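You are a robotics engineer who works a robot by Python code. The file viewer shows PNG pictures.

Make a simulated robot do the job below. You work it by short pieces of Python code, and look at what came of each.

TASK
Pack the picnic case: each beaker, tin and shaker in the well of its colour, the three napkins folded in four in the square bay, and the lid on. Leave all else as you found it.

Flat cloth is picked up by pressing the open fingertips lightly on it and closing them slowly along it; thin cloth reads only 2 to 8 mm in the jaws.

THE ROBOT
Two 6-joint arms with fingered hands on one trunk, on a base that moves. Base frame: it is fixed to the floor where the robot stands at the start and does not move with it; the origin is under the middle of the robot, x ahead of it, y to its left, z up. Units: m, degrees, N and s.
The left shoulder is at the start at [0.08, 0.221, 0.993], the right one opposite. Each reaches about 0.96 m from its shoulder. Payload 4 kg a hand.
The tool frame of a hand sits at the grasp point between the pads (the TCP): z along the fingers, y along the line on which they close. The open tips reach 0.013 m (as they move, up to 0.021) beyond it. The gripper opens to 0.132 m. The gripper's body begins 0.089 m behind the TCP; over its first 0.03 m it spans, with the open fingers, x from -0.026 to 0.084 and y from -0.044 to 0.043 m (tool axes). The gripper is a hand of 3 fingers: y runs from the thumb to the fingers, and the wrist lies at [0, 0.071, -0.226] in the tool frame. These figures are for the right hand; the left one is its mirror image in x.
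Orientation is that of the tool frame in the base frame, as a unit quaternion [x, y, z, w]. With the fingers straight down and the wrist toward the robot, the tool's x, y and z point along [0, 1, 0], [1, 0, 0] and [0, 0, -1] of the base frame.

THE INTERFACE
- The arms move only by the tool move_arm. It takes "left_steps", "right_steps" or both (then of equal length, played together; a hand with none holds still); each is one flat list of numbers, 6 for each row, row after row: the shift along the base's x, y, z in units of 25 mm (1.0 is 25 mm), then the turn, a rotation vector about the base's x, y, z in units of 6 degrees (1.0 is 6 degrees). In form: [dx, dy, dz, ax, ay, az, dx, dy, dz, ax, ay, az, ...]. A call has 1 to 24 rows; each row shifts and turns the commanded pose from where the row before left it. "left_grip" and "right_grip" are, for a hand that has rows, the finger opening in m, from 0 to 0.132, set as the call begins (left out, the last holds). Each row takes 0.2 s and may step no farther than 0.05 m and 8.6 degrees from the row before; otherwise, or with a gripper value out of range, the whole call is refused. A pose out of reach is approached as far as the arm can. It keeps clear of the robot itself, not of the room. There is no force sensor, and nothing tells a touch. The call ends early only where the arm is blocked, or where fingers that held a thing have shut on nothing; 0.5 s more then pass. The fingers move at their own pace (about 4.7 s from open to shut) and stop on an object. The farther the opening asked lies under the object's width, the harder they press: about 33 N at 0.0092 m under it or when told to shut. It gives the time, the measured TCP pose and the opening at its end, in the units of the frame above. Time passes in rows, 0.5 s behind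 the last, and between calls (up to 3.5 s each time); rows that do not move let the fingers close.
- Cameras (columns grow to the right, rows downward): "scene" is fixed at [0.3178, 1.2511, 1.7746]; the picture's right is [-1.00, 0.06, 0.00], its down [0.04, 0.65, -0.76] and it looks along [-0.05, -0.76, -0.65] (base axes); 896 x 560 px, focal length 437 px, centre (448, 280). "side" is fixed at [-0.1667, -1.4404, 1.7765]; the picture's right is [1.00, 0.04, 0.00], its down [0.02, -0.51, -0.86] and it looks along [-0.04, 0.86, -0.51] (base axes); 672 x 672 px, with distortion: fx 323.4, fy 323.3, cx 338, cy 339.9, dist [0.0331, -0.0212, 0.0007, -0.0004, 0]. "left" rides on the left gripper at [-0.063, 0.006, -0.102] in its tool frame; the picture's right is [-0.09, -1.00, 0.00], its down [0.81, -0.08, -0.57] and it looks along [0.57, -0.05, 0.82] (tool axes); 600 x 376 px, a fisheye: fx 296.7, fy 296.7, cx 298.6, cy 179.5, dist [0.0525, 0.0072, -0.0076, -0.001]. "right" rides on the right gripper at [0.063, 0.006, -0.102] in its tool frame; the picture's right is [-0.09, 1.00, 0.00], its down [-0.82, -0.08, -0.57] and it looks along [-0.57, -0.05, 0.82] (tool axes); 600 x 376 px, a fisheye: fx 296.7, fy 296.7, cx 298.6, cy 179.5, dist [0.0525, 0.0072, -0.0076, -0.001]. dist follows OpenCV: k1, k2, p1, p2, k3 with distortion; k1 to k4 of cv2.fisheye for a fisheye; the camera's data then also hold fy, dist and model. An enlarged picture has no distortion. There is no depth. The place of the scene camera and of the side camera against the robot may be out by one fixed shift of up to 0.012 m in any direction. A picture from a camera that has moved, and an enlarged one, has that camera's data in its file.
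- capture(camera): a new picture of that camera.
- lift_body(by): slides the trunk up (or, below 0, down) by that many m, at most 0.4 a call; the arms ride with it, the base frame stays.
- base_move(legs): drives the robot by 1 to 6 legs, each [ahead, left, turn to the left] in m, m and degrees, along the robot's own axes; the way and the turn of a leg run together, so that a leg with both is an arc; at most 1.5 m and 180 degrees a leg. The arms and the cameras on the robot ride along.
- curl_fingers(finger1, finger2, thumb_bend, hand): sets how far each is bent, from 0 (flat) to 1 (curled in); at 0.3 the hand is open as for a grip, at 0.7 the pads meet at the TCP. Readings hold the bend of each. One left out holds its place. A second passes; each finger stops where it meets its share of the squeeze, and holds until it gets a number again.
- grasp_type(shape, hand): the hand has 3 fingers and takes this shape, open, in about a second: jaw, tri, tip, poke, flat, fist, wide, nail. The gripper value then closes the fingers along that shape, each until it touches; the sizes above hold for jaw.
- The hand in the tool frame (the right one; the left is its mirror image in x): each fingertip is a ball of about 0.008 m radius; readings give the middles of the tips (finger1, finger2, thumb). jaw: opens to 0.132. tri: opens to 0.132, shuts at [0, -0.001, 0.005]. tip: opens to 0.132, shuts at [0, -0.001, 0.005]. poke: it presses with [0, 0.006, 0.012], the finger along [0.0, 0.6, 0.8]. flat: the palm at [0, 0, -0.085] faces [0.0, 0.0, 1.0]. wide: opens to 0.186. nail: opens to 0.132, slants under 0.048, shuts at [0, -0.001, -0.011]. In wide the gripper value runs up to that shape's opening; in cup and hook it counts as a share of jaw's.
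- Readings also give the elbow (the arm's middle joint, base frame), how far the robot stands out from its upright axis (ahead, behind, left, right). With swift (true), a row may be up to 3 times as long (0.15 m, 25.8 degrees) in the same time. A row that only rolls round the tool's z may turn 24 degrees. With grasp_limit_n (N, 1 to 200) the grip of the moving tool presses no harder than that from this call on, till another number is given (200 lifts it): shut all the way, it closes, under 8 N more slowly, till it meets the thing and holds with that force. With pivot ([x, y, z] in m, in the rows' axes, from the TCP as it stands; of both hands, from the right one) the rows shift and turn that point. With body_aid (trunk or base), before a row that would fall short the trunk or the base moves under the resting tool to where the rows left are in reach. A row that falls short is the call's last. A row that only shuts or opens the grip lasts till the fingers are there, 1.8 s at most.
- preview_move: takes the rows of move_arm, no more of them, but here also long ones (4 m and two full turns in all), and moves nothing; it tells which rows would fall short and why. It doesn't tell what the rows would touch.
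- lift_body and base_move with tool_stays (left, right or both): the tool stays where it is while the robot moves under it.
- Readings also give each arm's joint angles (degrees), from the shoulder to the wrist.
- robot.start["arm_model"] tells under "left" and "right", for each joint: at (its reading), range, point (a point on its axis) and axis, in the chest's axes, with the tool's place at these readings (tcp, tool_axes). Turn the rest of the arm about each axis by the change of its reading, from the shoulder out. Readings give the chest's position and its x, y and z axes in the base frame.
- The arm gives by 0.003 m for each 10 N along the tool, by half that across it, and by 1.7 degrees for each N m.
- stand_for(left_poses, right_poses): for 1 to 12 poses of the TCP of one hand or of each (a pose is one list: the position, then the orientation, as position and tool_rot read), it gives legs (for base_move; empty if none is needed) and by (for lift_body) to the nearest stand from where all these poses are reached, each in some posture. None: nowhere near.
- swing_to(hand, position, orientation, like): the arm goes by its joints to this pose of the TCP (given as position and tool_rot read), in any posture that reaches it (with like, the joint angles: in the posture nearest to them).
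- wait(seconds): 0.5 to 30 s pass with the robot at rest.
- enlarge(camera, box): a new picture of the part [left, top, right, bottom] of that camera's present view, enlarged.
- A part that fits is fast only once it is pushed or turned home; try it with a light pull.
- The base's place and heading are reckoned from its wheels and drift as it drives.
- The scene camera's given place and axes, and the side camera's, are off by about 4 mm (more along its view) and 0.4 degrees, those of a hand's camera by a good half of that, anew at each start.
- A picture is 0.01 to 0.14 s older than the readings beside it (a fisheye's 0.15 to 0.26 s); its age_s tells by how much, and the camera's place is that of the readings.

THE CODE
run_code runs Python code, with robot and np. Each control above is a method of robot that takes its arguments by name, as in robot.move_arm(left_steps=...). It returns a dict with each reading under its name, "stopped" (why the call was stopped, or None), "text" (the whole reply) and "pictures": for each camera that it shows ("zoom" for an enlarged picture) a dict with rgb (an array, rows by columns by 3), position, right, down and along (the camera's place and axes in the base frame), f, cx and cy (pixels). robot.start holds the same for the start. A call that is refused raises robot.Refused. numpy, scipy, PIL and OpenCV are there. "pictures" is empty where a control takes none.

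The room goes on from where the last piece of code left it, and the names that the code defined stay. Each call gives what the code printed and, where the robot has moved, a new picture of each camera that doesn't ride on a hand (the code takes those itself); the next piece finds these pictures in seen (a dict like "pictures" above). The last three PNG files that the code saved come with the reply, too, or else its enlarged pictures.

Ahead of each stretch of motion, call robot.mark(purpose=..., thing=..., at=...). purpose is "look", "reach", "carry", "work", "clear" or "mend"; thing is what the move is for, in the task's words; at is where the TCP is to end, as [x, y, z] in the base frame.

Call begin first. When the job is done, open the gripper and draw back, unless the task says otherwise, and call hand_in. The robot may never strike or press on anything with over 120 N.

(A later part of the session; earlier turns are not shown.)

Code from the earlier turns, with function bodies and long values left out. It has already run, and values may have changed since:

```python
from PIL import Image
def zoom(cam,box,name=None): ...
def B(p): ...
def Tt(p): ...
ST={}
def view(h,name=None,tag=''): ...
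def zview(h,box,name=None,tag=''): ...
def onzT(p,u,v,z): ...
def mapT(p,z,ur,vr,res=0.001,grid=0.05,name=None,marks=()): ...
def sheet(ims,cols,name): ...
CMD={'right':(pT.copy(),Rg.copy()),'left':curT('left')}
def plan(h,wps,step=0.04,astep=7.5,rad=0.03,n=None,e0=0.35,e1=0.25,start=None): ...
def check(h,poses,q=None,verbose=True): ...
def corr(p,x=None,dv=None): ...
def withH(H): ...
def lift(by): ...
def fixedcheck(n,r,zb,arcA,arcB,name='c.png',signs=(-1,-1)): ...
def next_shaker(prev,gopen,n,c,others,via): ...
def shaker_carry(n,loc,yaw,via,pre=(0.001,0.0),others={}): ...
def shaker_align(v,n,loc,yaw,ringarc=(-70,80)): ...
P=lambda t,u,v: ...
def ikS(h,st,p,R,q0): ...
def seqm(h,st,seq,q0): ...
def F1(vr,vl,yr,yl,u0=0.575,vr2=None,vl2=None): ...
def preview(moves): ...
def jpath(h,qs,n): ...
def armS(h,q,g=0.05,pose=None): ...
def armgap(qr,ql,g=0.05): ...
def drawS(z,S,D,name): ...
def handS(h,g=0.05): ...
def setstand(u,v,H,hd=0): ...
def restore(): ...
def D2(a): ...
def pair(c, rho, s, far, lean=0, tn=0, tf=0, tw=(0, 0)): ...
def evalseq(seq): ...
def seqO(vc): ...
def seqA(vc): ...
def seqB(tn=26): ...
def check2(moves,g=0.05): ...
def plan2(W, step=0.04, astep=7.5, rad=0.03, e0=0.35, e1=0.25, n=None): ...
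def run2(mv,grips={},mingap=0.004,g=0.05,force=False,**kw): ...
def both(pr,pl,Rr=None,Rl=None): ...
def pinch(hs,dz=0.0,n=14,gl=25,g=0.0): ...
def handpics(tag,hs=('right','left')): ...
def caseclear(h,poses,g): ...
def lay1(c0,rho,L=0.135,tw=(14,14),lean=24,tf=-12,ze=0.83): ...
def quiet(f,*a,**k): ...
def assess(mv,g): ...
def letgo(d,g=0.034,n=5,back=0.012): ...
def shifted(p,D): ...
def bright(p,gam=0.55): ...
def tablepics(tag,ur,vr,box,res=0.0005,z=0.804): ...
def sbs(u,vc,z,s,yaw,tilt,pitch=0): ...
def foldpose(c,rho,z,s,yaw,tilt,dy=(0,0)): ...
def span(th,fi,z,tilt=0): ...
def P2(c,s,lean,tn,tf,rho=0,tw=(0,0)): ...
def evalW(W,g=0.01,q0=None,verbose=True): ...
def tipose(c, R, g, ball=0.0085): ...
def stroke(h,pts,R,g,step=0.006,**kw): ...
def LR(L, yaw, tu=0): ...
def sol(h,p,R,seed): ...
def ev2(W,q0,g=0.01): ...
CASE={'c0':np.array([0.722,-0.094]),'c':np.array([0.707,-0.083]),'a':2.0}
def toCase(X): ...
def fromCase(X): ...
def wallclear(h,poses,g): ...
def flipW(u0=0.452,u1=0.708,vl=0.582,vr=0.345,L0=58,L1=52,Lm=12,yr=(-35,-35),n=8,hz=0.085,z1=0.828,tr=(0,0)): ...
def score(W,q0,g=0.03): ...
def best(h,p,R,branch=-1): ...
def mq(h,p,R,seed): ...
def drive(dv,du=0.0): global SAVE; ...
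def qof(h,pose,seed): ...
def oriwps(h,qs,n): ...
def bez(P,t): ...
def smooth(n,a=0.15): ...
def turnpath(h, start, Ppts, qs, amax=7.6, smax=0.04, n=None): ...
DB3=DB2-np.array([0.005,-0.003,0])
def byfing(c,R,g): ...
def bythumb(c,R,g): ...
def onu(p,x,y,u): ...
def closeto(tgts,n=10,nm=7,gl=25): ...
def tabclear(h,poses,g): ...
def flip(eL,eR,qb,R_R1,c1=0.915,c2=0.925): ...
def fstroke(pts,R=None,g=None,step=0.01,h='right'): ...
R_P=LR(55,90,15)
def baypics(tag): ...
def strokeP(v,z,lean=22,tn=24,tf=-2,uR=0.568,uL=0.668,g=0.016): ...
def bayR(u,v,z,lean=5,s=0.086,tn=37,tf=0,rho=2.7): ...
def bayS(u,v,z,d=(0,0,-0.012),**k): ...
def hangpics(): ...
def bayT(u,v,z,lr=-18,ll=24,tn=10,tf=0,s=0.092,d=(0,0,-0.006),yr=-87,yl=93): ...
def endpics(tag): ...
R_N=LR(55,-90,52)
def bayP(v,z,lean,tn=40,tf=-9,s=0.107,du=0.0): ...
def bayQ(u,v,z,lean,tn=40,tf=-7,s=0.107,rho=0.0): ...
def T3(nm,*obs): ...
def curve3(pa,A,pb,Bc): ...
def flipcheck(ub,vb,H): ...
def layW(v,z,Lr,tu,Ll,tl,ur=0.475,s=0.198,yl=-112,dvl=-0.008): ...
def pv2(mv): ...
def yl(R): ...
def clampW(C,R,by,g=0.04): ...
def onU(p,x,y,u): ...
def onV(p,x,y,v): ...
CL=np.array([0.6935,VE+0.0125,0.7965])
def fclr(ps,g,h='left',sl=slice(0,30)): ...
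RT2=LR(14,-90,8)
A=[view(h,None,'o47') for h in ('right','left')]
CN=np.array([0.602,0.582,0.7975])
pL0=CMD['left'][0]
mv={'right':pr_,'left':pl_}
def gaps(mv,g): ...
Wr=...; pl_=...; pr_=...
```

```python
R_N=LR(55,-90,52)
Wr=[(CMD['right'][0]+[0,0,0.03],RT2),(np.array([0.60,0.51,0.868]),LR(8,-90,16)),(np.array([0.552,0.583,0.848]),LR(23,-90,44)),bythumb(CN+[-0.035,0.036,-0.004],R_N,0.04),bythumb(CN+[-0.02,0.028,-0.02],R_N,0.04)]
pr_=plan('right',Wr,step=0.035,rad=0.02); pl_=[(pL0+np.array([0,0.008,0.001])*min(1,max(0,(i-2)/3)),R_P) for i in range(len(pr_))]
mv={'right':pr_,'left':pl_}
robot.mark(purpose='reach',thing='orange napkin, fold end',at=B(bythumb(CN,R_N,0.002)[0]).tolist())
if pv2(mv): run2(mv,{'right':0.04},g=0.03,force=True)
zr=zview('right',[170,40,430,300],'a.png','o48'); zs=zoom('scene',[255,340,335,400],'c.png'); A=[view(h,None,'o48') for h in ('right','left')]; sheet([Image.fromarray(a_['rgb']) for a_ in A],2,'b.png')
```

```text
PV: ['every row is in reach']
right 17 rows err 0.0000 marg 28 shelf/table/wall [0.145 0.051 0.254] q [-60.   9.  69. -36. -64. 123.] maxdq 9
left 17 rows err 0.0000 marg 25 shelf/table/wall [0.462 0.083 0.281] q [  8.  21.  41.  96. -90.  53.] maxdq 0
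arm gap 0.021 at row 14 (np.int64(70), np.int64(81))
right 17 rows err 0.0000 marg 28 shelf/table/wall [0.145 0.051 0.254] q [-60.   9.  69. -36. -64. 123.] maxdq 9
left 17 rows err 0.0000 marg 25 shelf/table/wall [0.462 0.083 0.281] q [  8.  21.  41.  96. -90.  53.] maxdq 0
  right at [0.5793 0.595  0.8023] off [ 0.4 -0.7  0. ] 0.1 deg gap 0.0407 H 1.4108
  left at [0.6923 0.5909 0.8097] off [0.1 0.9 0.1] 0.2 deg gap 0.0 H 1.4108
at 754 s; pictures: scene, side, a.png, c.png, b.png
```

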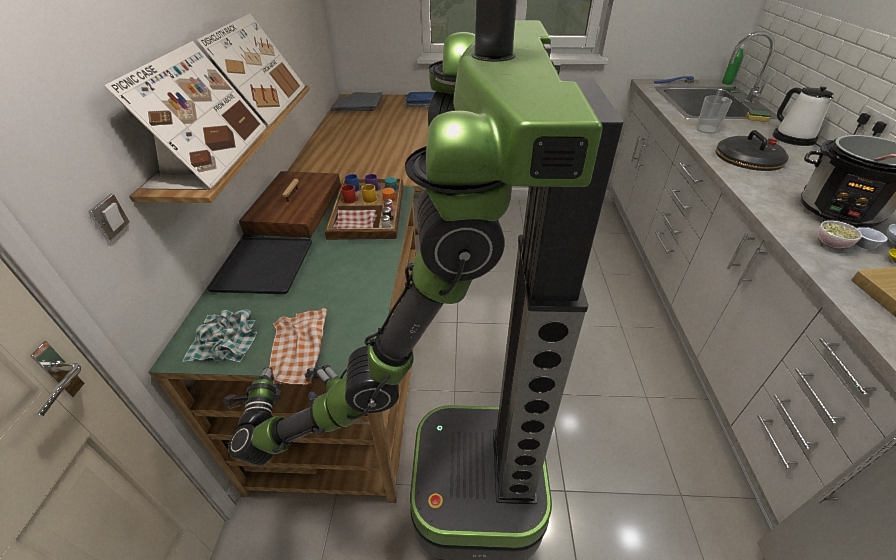

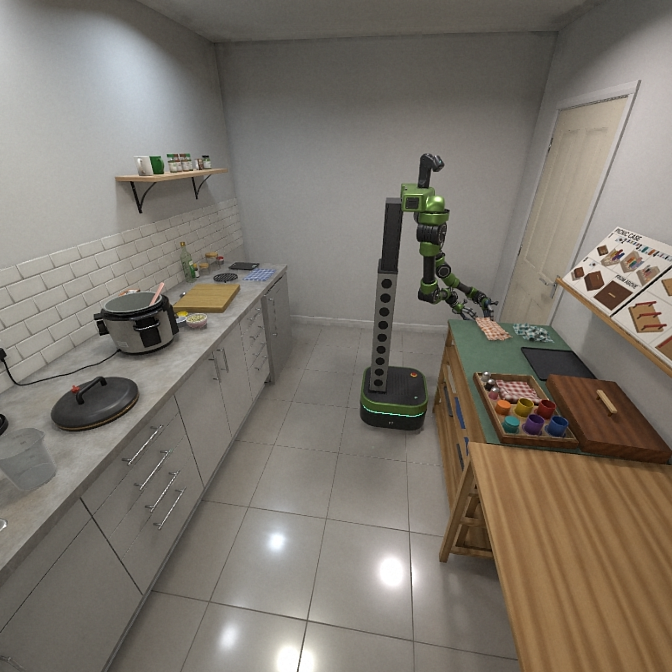

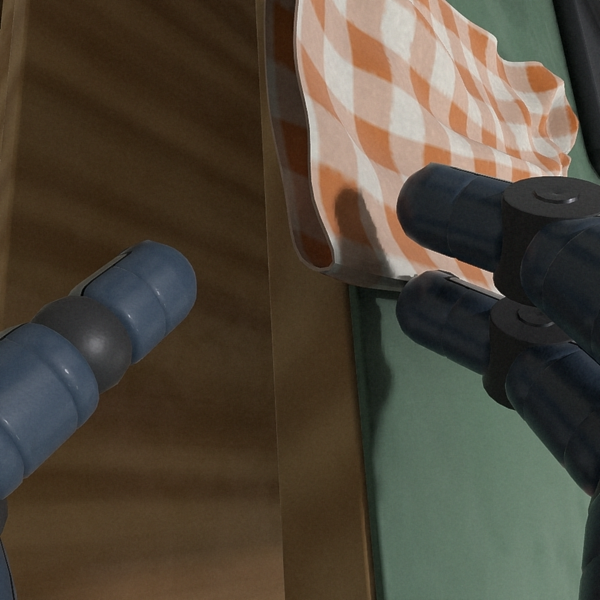

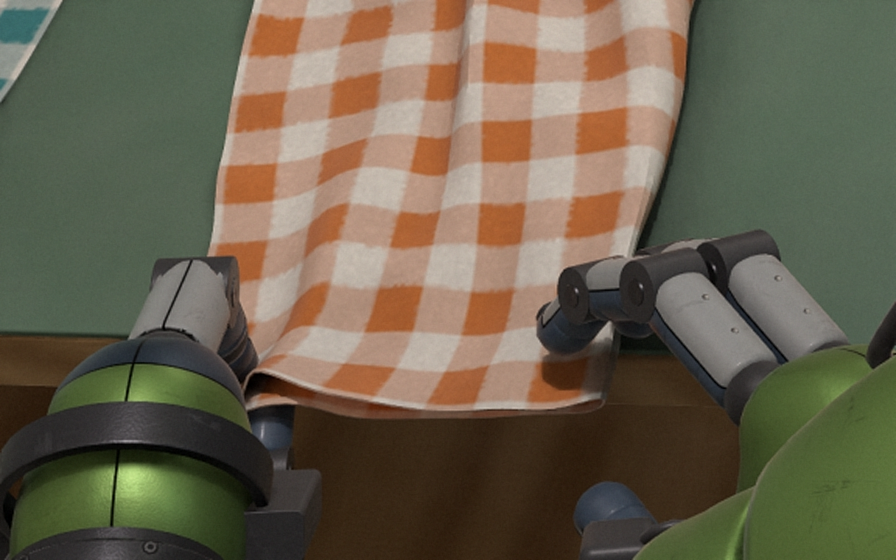

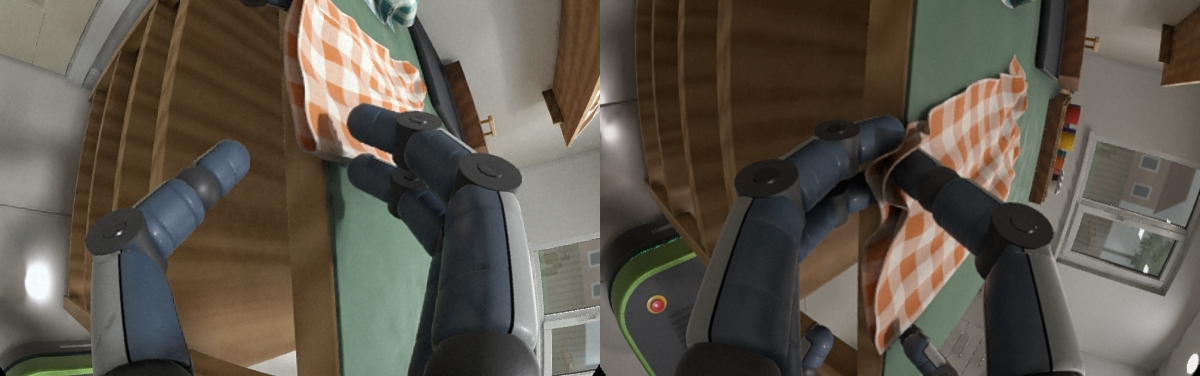

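```python
zrc=corr(zr); lc=corr(A[1]); zsc=shifted(zs,DB3)
fd=T3('fold',(zrc,322,270),(lc,282,354)); T3('fold s',(zrc,322,270),(zsc,604,403))
print('table end',onzT(zrc,348,290,0.80).round(4),onzT(zrc,374,590,0.80).round(4),'bottom',onzT(zrc,284,590,0.775).round(4),onzT(zrc,268,200,0.775).round(4))
```

```text
fold [0.582  0.5967 0.8118] [0.0019, 0.0019]
fold s [0.5889 0.582  0.7992] [0.0007, 0.0007]
table end [0.5868 0.5736 0.8   ] [0.5234 0.5741 0.8   ] bottom [0.5224 0.5723 0.775 ] [0.6207 0.5707 0.775 ]
at 754 s; pictures: none, as the robot has not moved
```

```python
CN=np.array([0.6015,0.5838,0.7975])
ps=plan('right',[bythumb(CN+[0,0,-0.019],R_N,0.04),bythumb(CN,R_N,0.04)],step=0.012,rad=0.005)
robot.mark(purpose='reach',thing='orange napkin, fold end',at=B(bythumb(CN,R_N,0.002)[0]).tolist())
run2({'right':ps},{},g=0.03,force=True)
z0=zview('right',[170,40,430,300],None,'o49')
try: closeto({'right':bythumb(CN+[0,0,0.001],R_N,0.002)},n=10,nm=7)
except RuntimeError as e: print('ERR',e)
zr=zview('right',[170,40,430,300],None,'o49'); sheet([Image.fromarray(z0['rgb']),Image.fromarray(zr['rgb'])],2,'a.png'); zs=zoom('scene',[255,340,335,400],'c.png')
```

```text
right 7 rows err 0.0001 marg 48 shelf/table/wall [0.5   0.031 0.454] q [-56.   6.  76. -34. -65. 117.] maxdq 2
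arm gap 0.033 at row 0 (np.int64(70), np.int64(71))
right 7 rows err 0.0001 marg 48 shelf/table/wall [0.5   0.031 0.454] q [-56.   6.  76. -34. -65. 117.] maxdq 2
  right at [0.5982 0.5687 0.8222] off [-0.1 -0.7 -0.1] 0.2 deg gap 0.0407 H 1.4108
right 10 rows err 0.0000 marg 50 shelf/table/wall [0.502 0.041 0.454] q [-57.   8.  71. -35. -63. 119.] maxdq 1
  right at [0.5989 0.5784 0.8098] off [ 0.6 -2.   2.1] 0.3 deg gap 0.0 H 1.4109
right [[0.012, 0.0034, 0.0062], [-0.0124, 0.0086, 0.0071], [0.0007, -0.0051, 0.0038]]
at 758 s; pictures: scene, side, a.png, c.png
```

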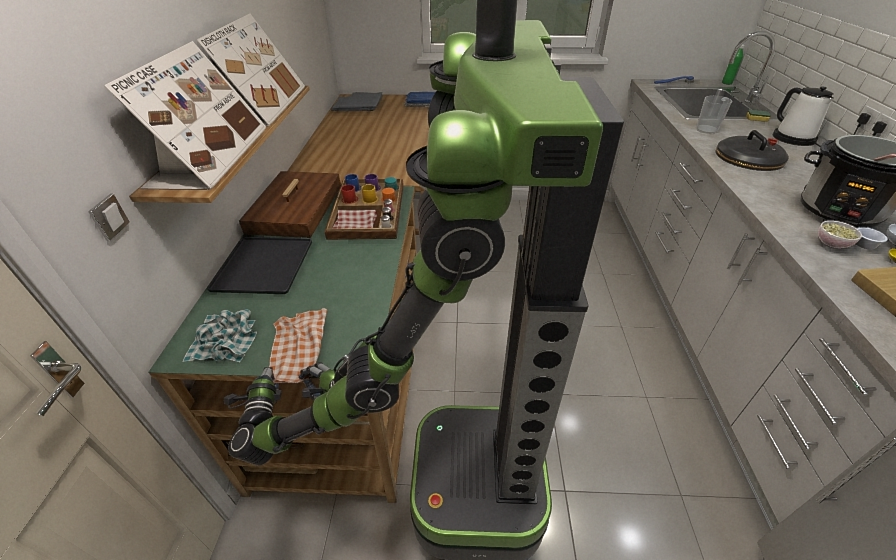

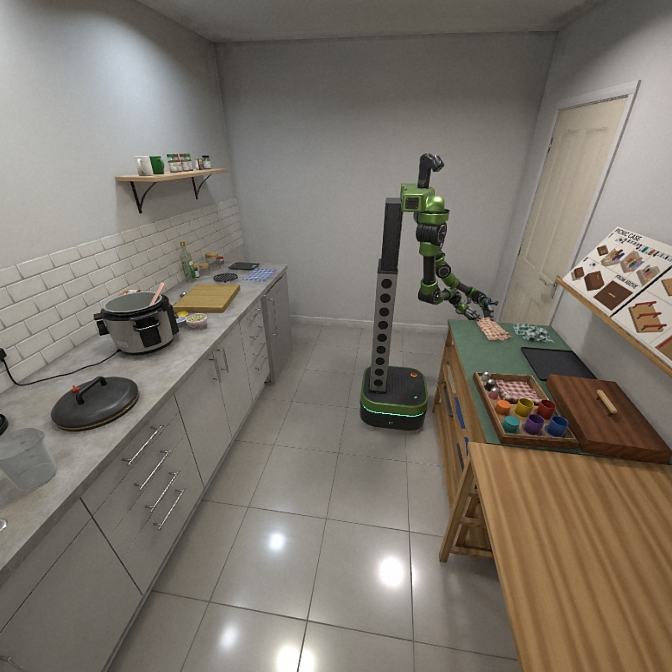

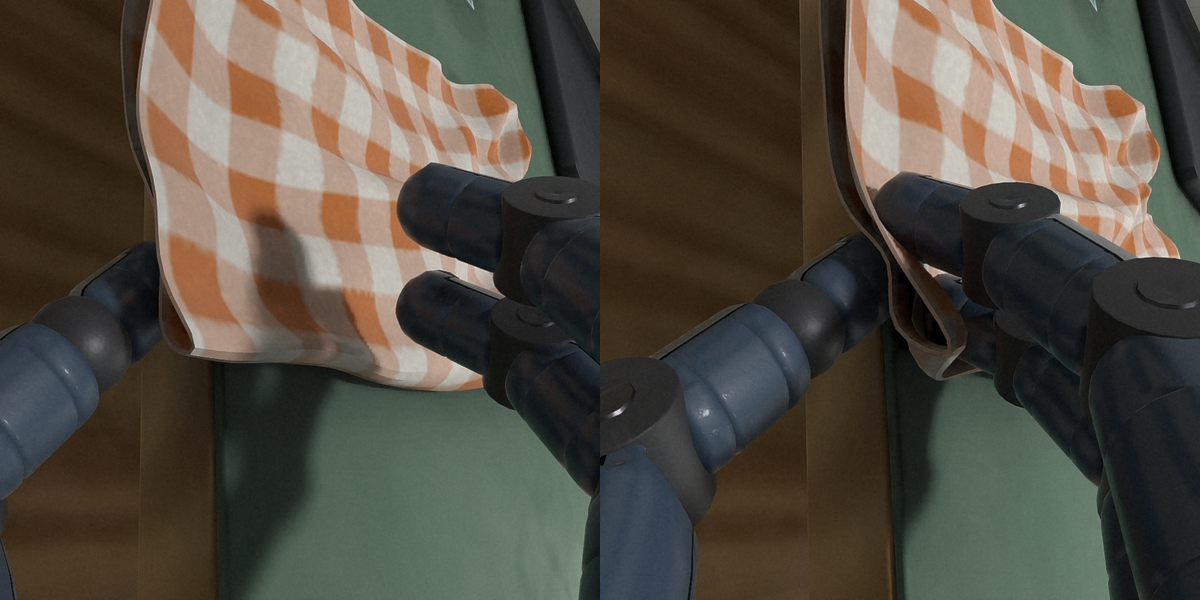

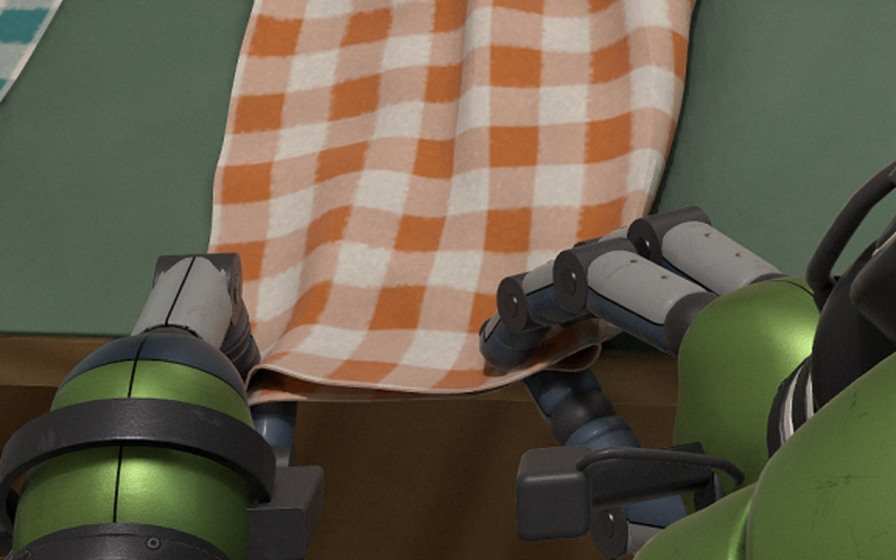

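```python
SO=0.097
robot.mark(purpose='carry',thing='orange napkin, folded in half',at=B([0.645+SO/2,0.418,1.13]).tolist())
lift(0.085); SAVE={k:ST[k] for k in ('chest position','chest axes')}
mv=plan2([P2([0.650,0.51,0.985],SO,32,46,-12),P2([0.645,0.418,1.13],SO,5,40,-9)],step=0.035,rad=0.05)
print([round(float(np.linalg.norm(a[0]-b[0])),3) for a,b in zip(mv['right'],mv['left'])], gaps(mv,0.005))
if pv2(mv): run2(mv,{},g=0.005)
A=[view(h,None,'o50') for h in ('right','left')]; sheet([Image.fromarray(a_['rgb']) for a_ in A],2,'a.png')
zs=zoom('scene',[225,205,365,345],'b.png'); zd=zoom('side',[455,255,540,345],'c.png')
```

```text
right off [ 1.  -0.9  0.1]
left off [0.2 0.6 0.9]
[0.095, 0.095, 0.096, 0.096, 0.097, 0.097, 0.097, 0.097, 0.097, 0.097, 0.097] [0.032, 0.031, 0.03, 0.029, 0.028, 0.027, 0.025, 0.024, 0.023, 0.022, 0.022]
PV: ['every row is in reach']
right 11 rows err 0.0000 marg 8 shelf/table/wall [0.268 0.116 0.431] q [-13.  -9. 139.  27. -86.  96.] maxdq 10
left 11 rows err 0.0001 marg 23 shelf/table/wall [0.14  0.156 0.267] q [-27.  30.  94.  35. -92. 125.] maxdq 12
arm gap 0.022 at row 10 (np.int64(55), np.int64(63))
right 11 rows err 0.0000 marg 8 shelf/table/wall [0.268 0.116 0.431] q [-13.  -9. 139.  27. -86.  96.] maxdq 10
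left 11 rows err 0.0001 marg 23 shelf/table/wall [0.14  0.156 0.267] q [-27.  30.  94.  35. -92. 125.] maxdq 12
  right at [0.5979 0.4161 1.1309] off [ 1.4 -1.9  0.9] 0.3 deg gap 0.0 H 1.4953
  left at [0.693  0.417  1.1317] off [-0.5 -1.   1.7] 0.4 deg gap 0.0 H 1.4953
at 765 s; pictures: scene, side, a.png, b.png, c.png
```

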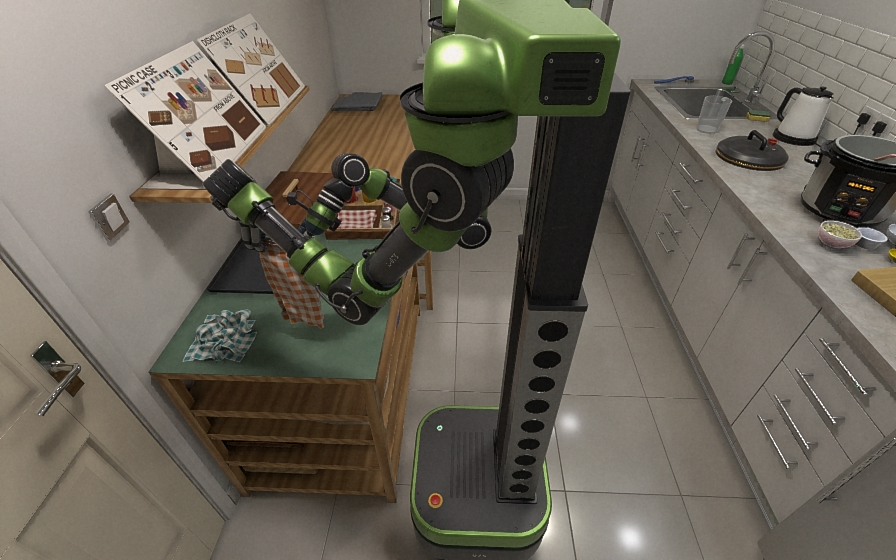

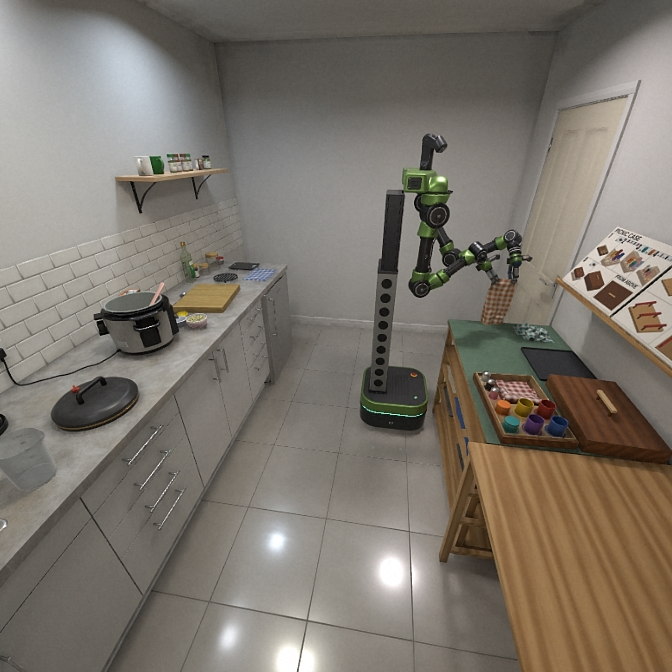

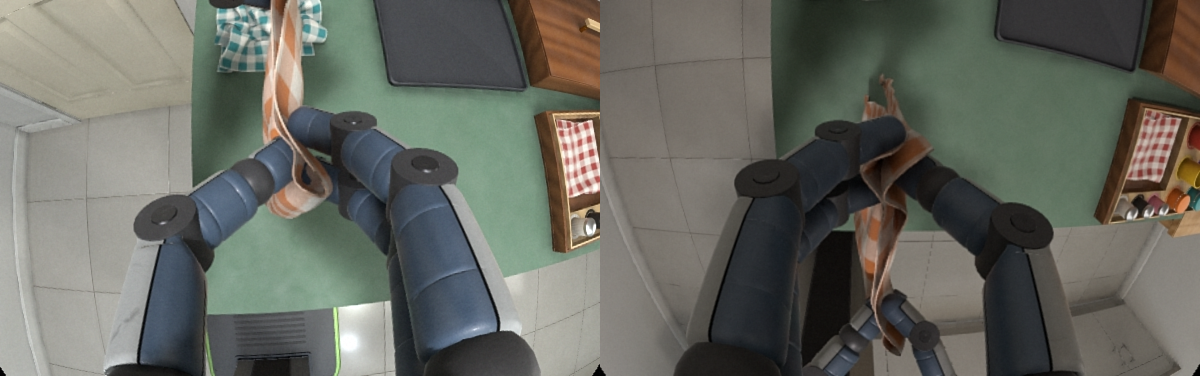

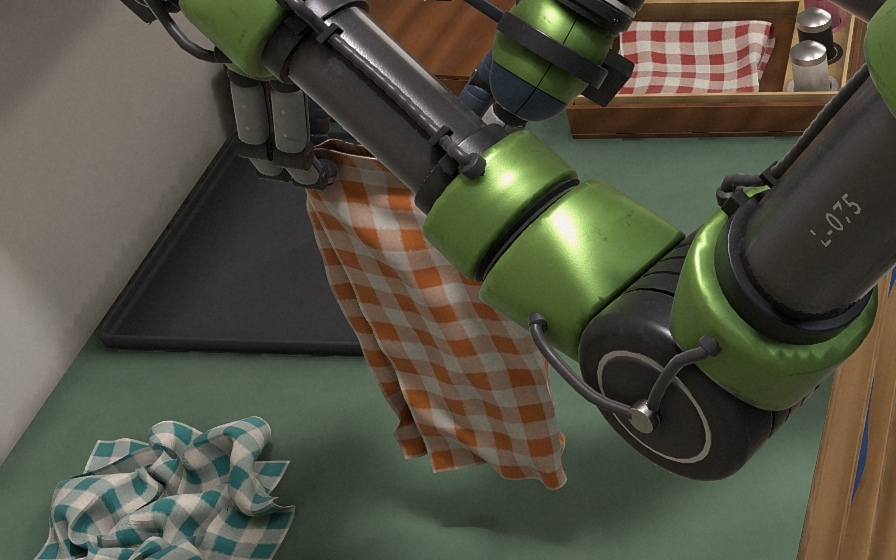

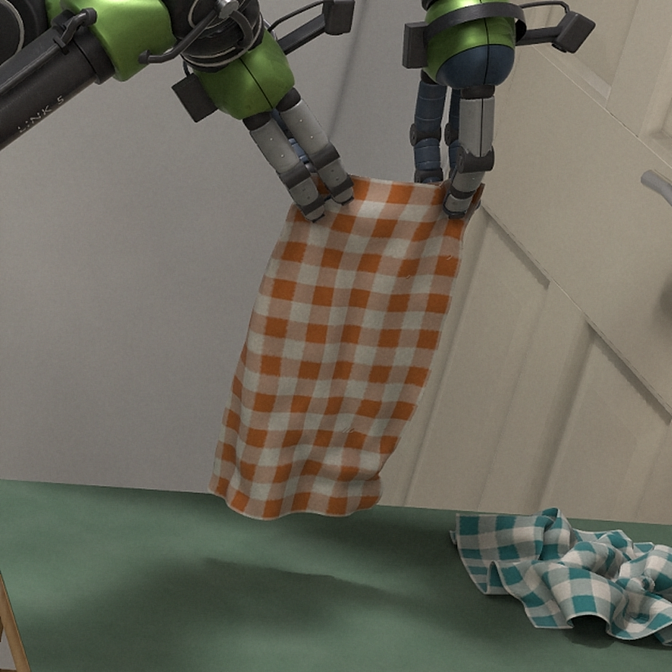

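```python
robot.mark(purpose='carry',thing='orange napkin, to the bay',at=B([0.635+SO/2,-0.05,1.13]).tolist())
ch=Tt(ST['chest position']); hd=ST['robot x, y, heading'][2]+6
dv=0.05-ch[1]; du=0.104-ch[0]; a=np.radians(hd); print(ch,hd)
drive(dv*np.cos(a)-du*np.sin(a),du*np.cos(a)+dv*np.sin(a))
A=[view(h,None,'o51') for h in ('right','left')]; sheet([Image.fromarray(a_['rgb']) for a_ in A],2,'a.png')
m=mapT(corr(A[1]),0.843,(0.42,0.76),(-0.36,0.0),res=0.0005,grid=0.05,name='b.png')
zd=zoom('side',[475,285,575,420],'c.png')
```

```text
[0.1141 0.5178 1.4953] 0.7000000000000002
[0.1073, 0.0382, -4.7] [0.1044 0.0469 1.4953] {'right': [0.588, -0.051, 1.131], 'left': [0.684, -0.05, 1.131]}
at 770 s; pictures: scene, side, a.png, b.png, c.png
```

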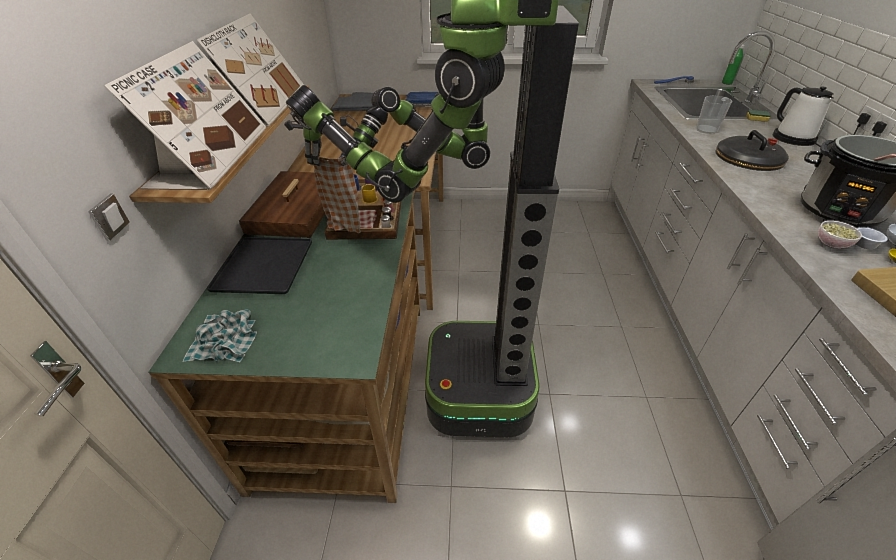

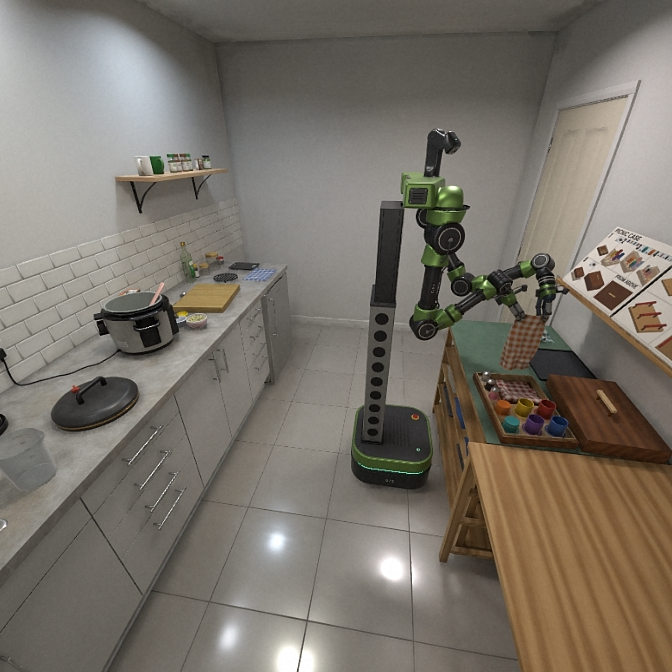

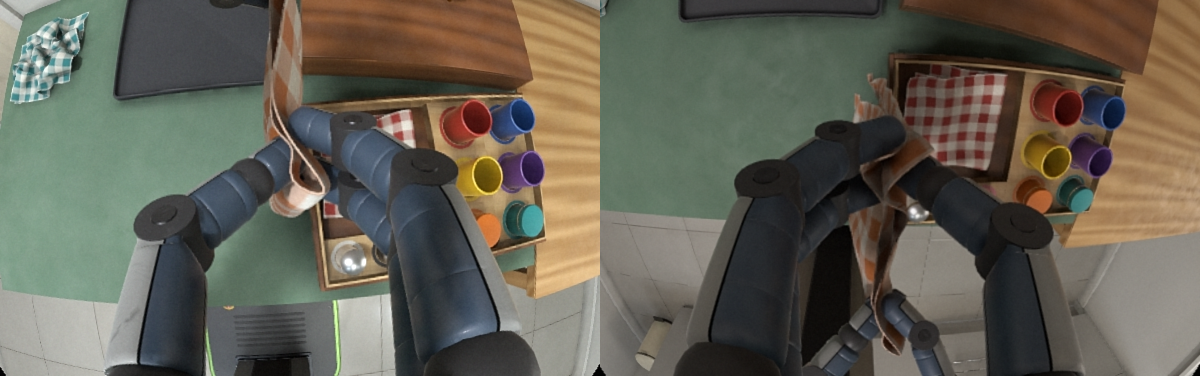

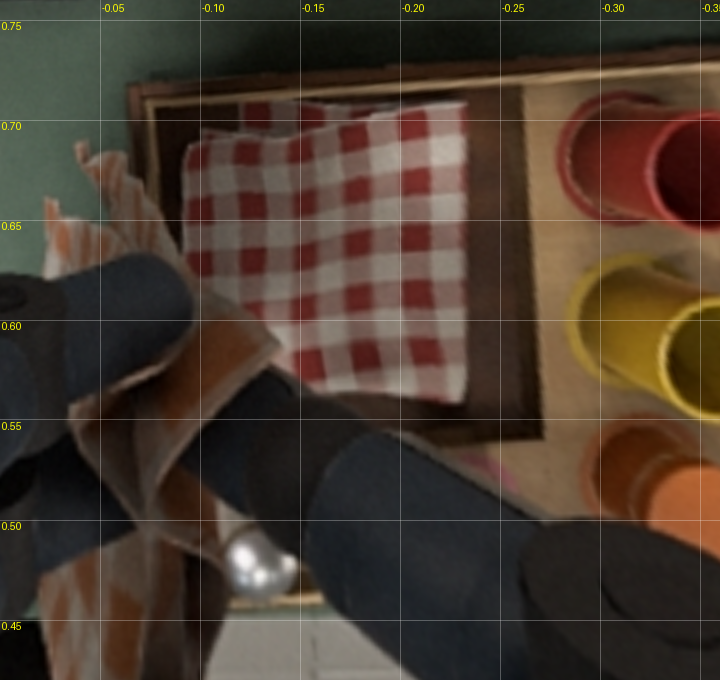

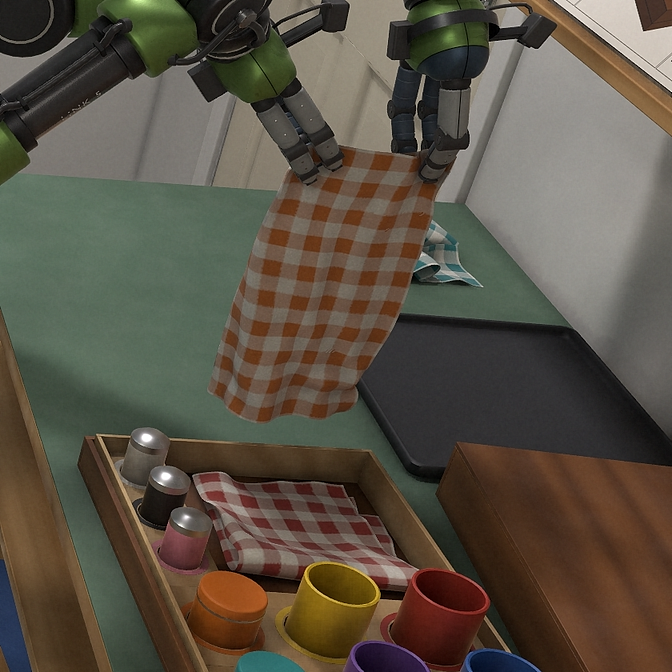

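```python
zs=zoom('scene',[310,195,375,240],'a.png'); zl=zview('left',[235,55,315,135],'b.png','o51'); zd2=zoom('side',[498,345,538,378],'c.png')
```

```text
at 770 s; pictures: a.png, b.png, c.png
```

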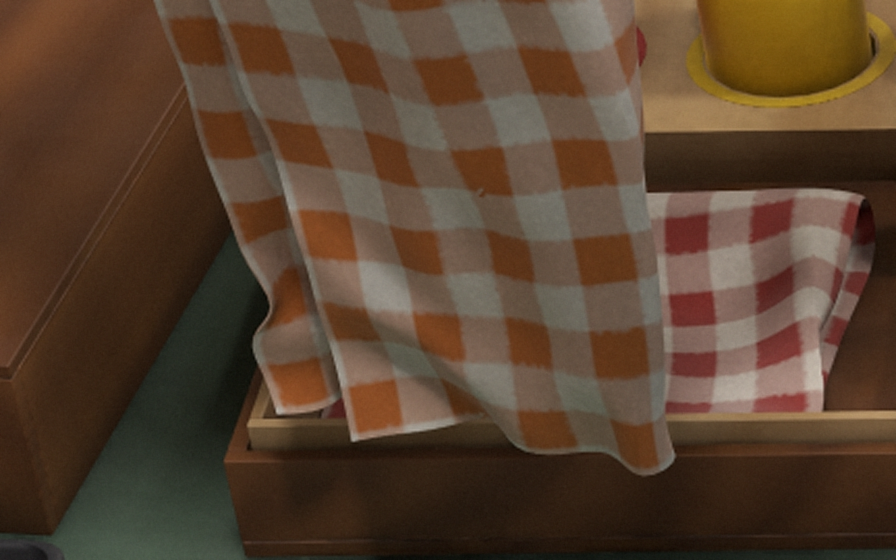

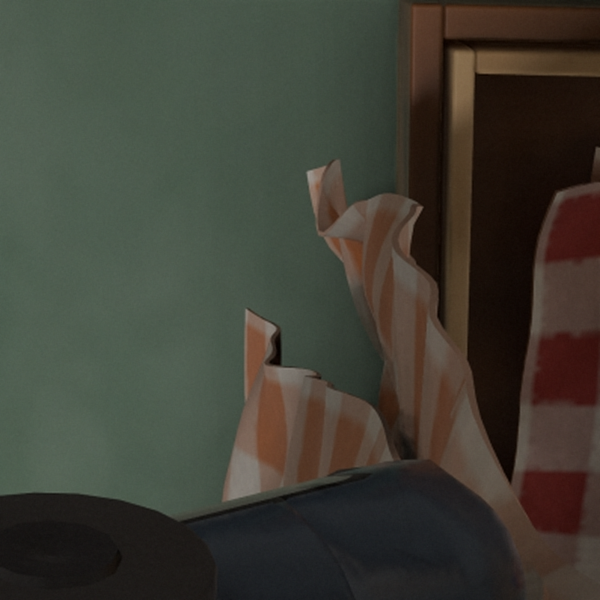

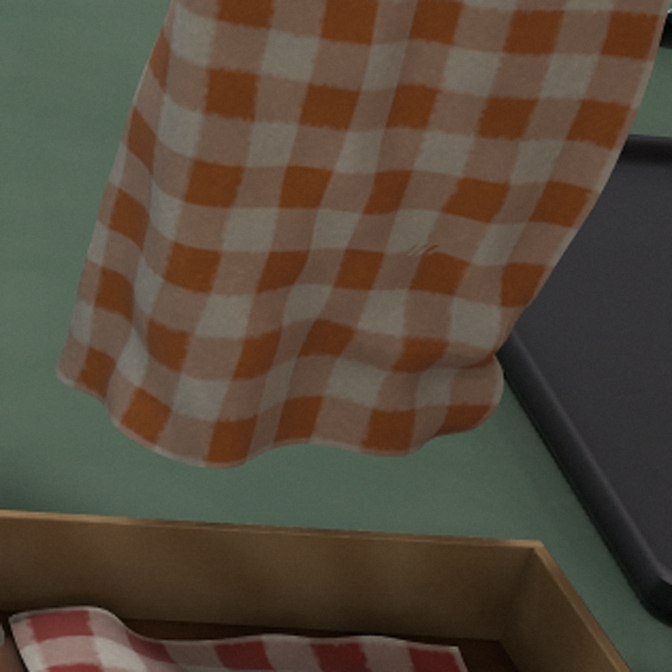

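```python
zsc=shifted(zs,DB3); zlc=corr(zl)
T3('corner A',(zsc,277,414),(zlc,307,172)); T3('corner B',(zsc,352,440),(zlc,245,309))
T3('rim corner',(zsc,248,426),(zlc,446,39))
X=T3('fold',(zsc,672,460),(shifted(zd2,DB3),60,372))
T3('rim corner sd',(zsc,248,426),(shifted(zd2,DB3),541,541))
print([onzT(zsc,672,462,z).round(3) for z in (0.85,0.86,0.87)])
```

```text
corner A [ 0.6879 -0.0477  0.8687] [0.0016, 0.0016]
corner B [ 0.6635 -0.038   0.8666] [0.0016, 0.0016]
rim corner [ 0.7087 -0.0728  0.8463] [0.0033, 0.0033]
fold [ 0.5735 -0.0378  0.8664] [0.0067, 0.0067]
rim corner sd [ 0.7141 -0.0823  0.8449] [0.0066, 0.0066]
[array([ 0.573, -0.055,  0.85 ]), array([ 0.569, -0.041,  0.86 ]), array([ 0.565, -0.027,  0.87 ])]
at 770 s; pictures: none, as the robot has not moved
```

```python
CASE['c']=np.array([0.7095,-0.0738])
def bP(v,z,lean,du=0.018,**k): return bayP(v,z,lean,s=SO,du=du,**k)
W=[bP(-0.046,1.122,5,0.022),bP(-0.052,1.082,5,0.022),bP(-0.104,1.062,5,0.021),bP(-0.170,1.048,5,0.019)]
mv=plan2(W,step=0.022,rad=0.02); print(gaps(mv,0.005))
robot.mark(purpose='carry',thing='orange napkin, into the bay',at=B(W[-1]['left'][0]).tolist())
if pv2(mv): run2(mv,{},g=0.005)
A,zs,zd=baypics('o52')
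```

```text
[0.021, 0.022, 0.022, 0.022, 0.022, 0.022, 0.022, 0.022, 0.022, 0.022, 0.022]
PV: ['every row is in reach']
right 11 rows err 0.0001 marg 8 shelf/table/wall [0.259 0.293 0.446] q [ 15. -16. 130.  45. -89.  66.] maxdq 4
left 11 rows err 0.0001 marg 24 shelf/table/wall [0.096 0.302 0.284] q [-38.  33.  73.  29. -71. 127.] maxdq 3
arm gap 0.021 at row 0 (np.int64(55), np.int64(63))
right 11 rows err 0.0001 marg 8 shelf/table/wall [0.259 0.293 0.446] q [ 15. -16. 130.  45. -89.  66.] maxdq 4
left 11 rows err 0.0001 marg 24 shelf/table/wall [0.096 0.302 0.284] q [-38.  33.  73.  29. -71. 127.] maxdq 3
  right at [ 0.5801 -0.1715  1.0476] off [ 0.2  1.  -0.4] 0.2 deg gap 0.0 H 1.4953
  left at [ 0.6756 -0.1668  1.0474] off [-1.1  0.7 -0.6] 0.2 deg gap 0.0 H 1.4953
at 773 s; pictures: scene, side, a.png, b.png, c.png
```

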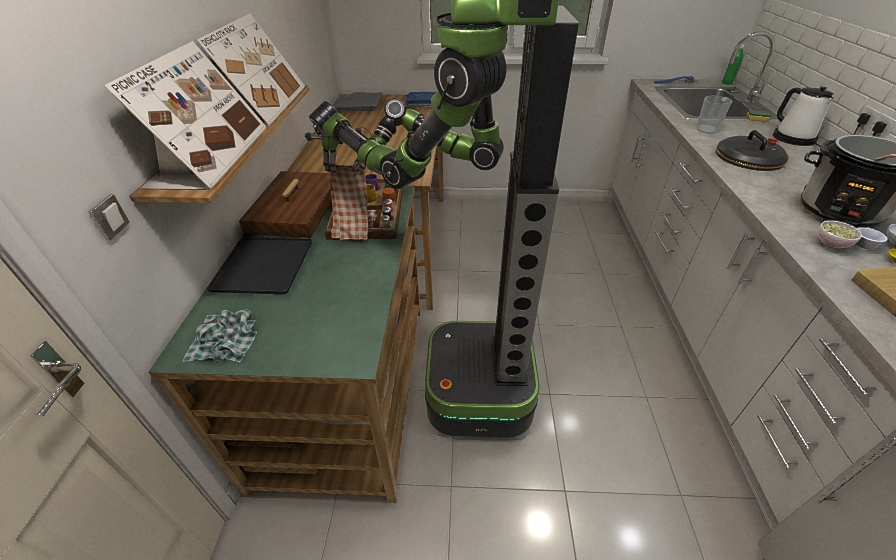

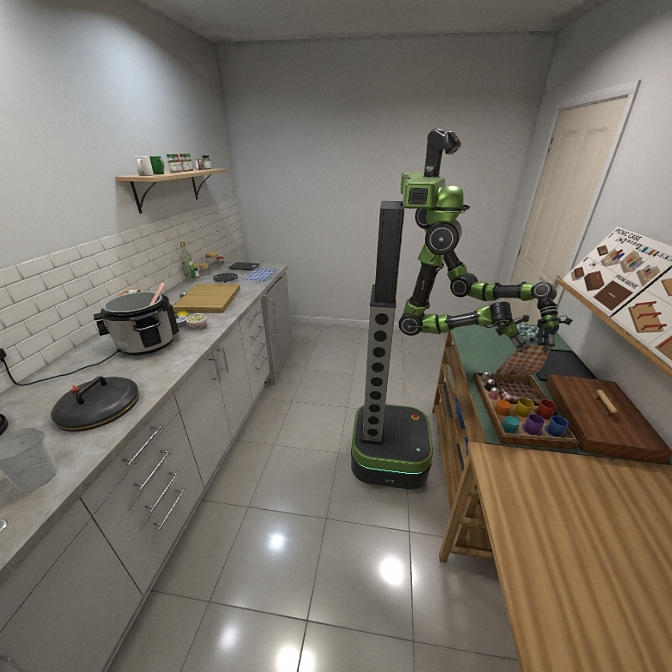

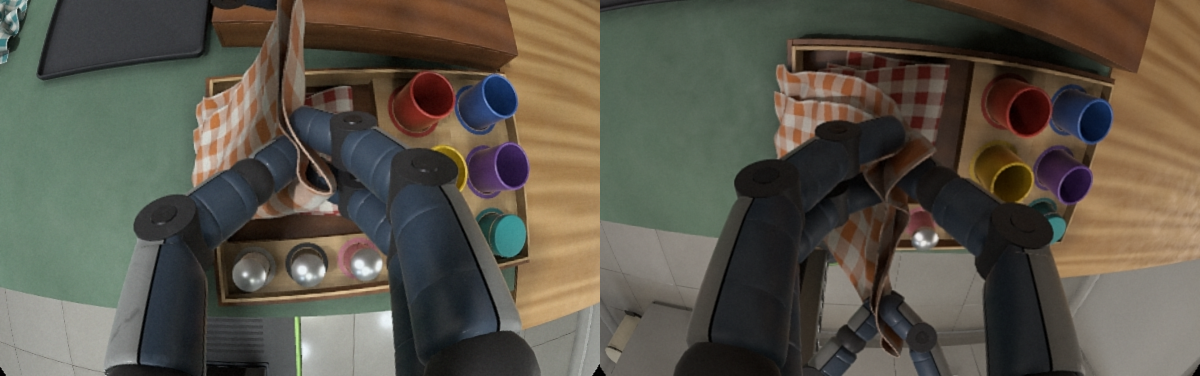

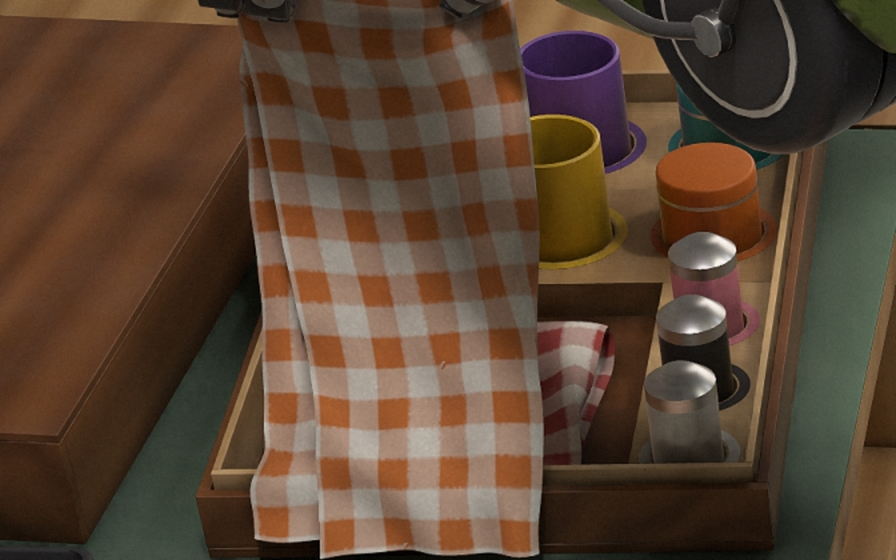

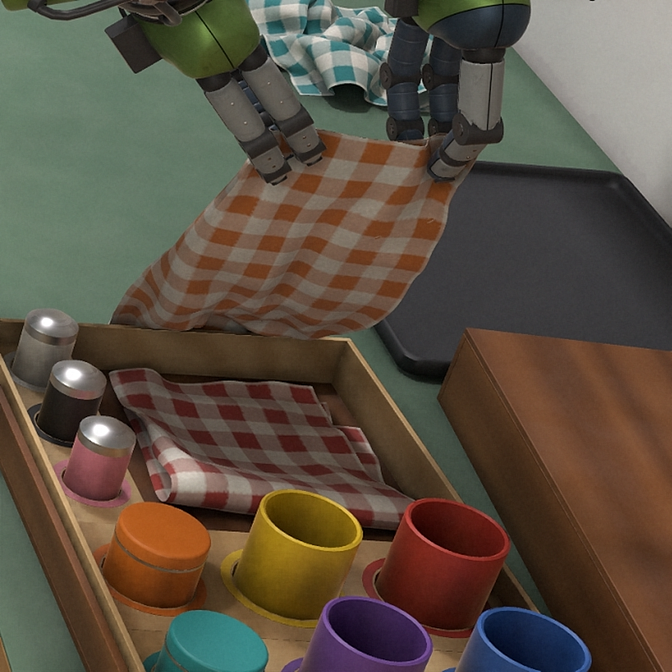

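```python
lift(-0.035); SAVE={k:ST[k] for k in ('chest position','chest axes')}
W=[bP(-0.208,0.998,6,0.018),bP(-0.245,0.982,8,0.017)]
mv=plan2(W,step=0.018,rad=0.02)
robot.mark(purpose='carry',thing='orange napkin, into the bay',at=B(W[-1]['left'][0]).tolist())
if pv2(mv): run2(mv,{},g=0.005)
A,zs,zd=baypics('o53')
```

```text
right off [1.1 0.5 0.3]
left off [-0.3  0.3 -0.2]
PV: ['every row is in reach']
right 7 rows err 0.0000 marg 18 shelf/table/wall [0.261 0.226 0.446] q [ 28. -14. 123.  47. -95.  53.] maxdq 3
left 7 rows err 0.0001 marg 45 shelf/table/wall [0.104 0.251 0.283] q [-43.  41.  54.  32. -57. 124.] maxdq 4
arm gap 0.022 at row 6 (np.int64(55), np.int64(63))
right 7 rows err 0.0000 marg 18 shelf/table/wall [0.261 0.226 0.446] q [ 28. -14. 123.  47. -95.  53.] maxdq 3
left 7 rows err 0.0001 marg 45 shelf/table/wall [0.104 0.251 0.283] q [-43.  41.  54.  32. -57. 124.] maxdq 4
  right at [ 0.5821 -0.2474  0.9816] off [ 0.5  0.1 -0.4] 0.3 deg gap 0.0 H 1.4605
  left at [ 0.6779 -0.2418  0.9818] off [-0.6  0.7 -0.2] 0.1 deg gap 0.0 H 1.4605
at 777 s; pictures: scene, side, a.png, b.png, c.png
```

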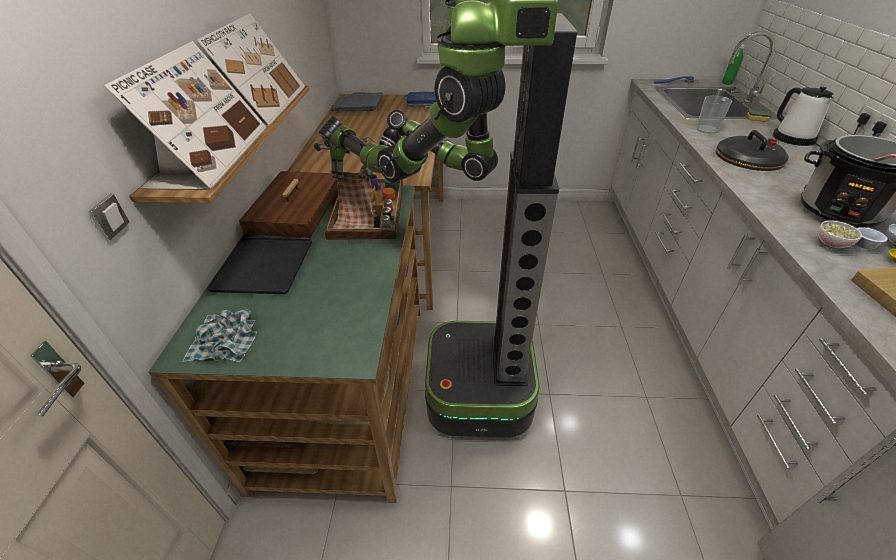

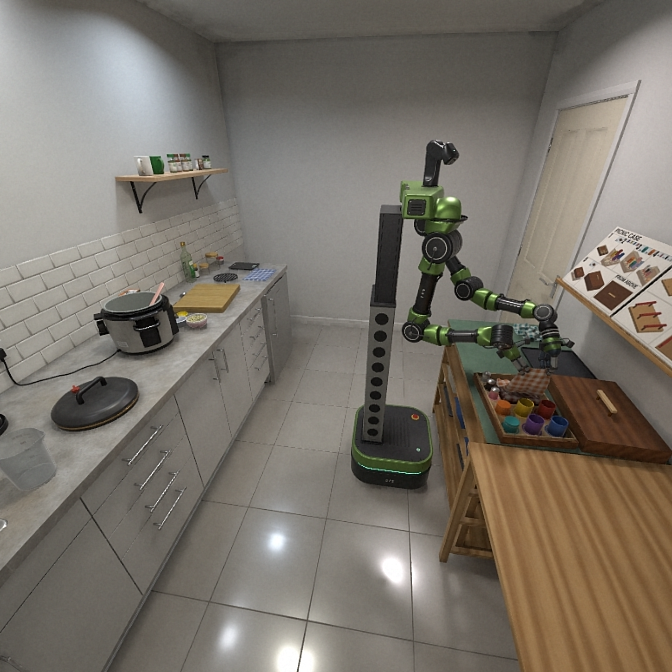

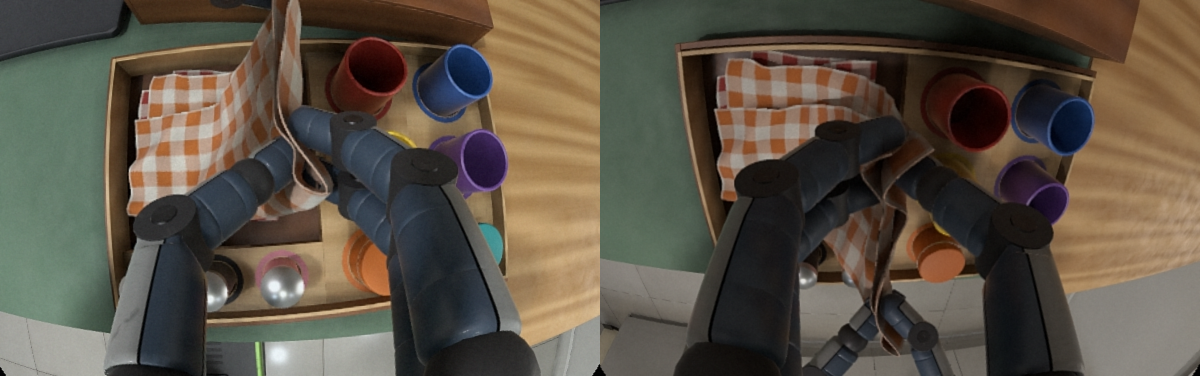

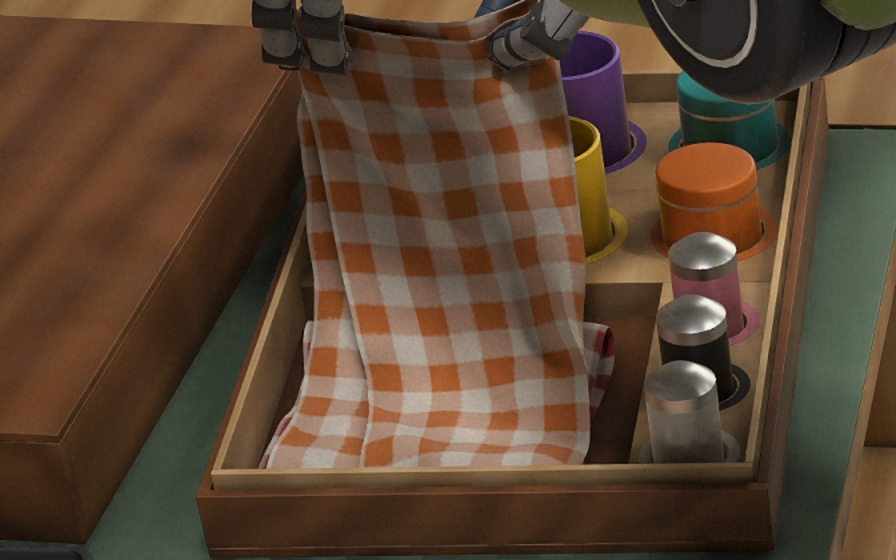

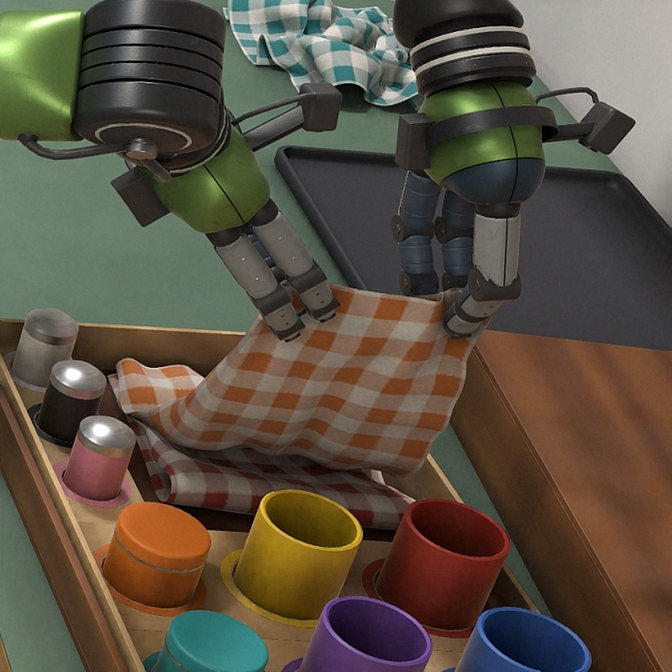

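```python
m=mapT(corr(A[1]),0.818,(0.50,0.74),(-0.30,-0.05),res=0.0004,grid=0.02,name='a.png')
m=mapT(corr(A[0]),0.818,(0.50,0.74),(-0.30,-0.05),res=0.0004,grid=0.02,name='b.png')
rc=corr(A[0]); lc=corr(A[1])
T3('A',(rc,150,77),(lc,129,57)); T3('B',(rc,136,120),(lc,115,110))
```

```text
A [ 0.7022 -0.1072  0.816 ] [0.0019, 0.0019]
B [ 0.6535 -0.0962  0.8208] [0.0004, 0.0004]
at 777 s; pictures: a.png, b.png
```

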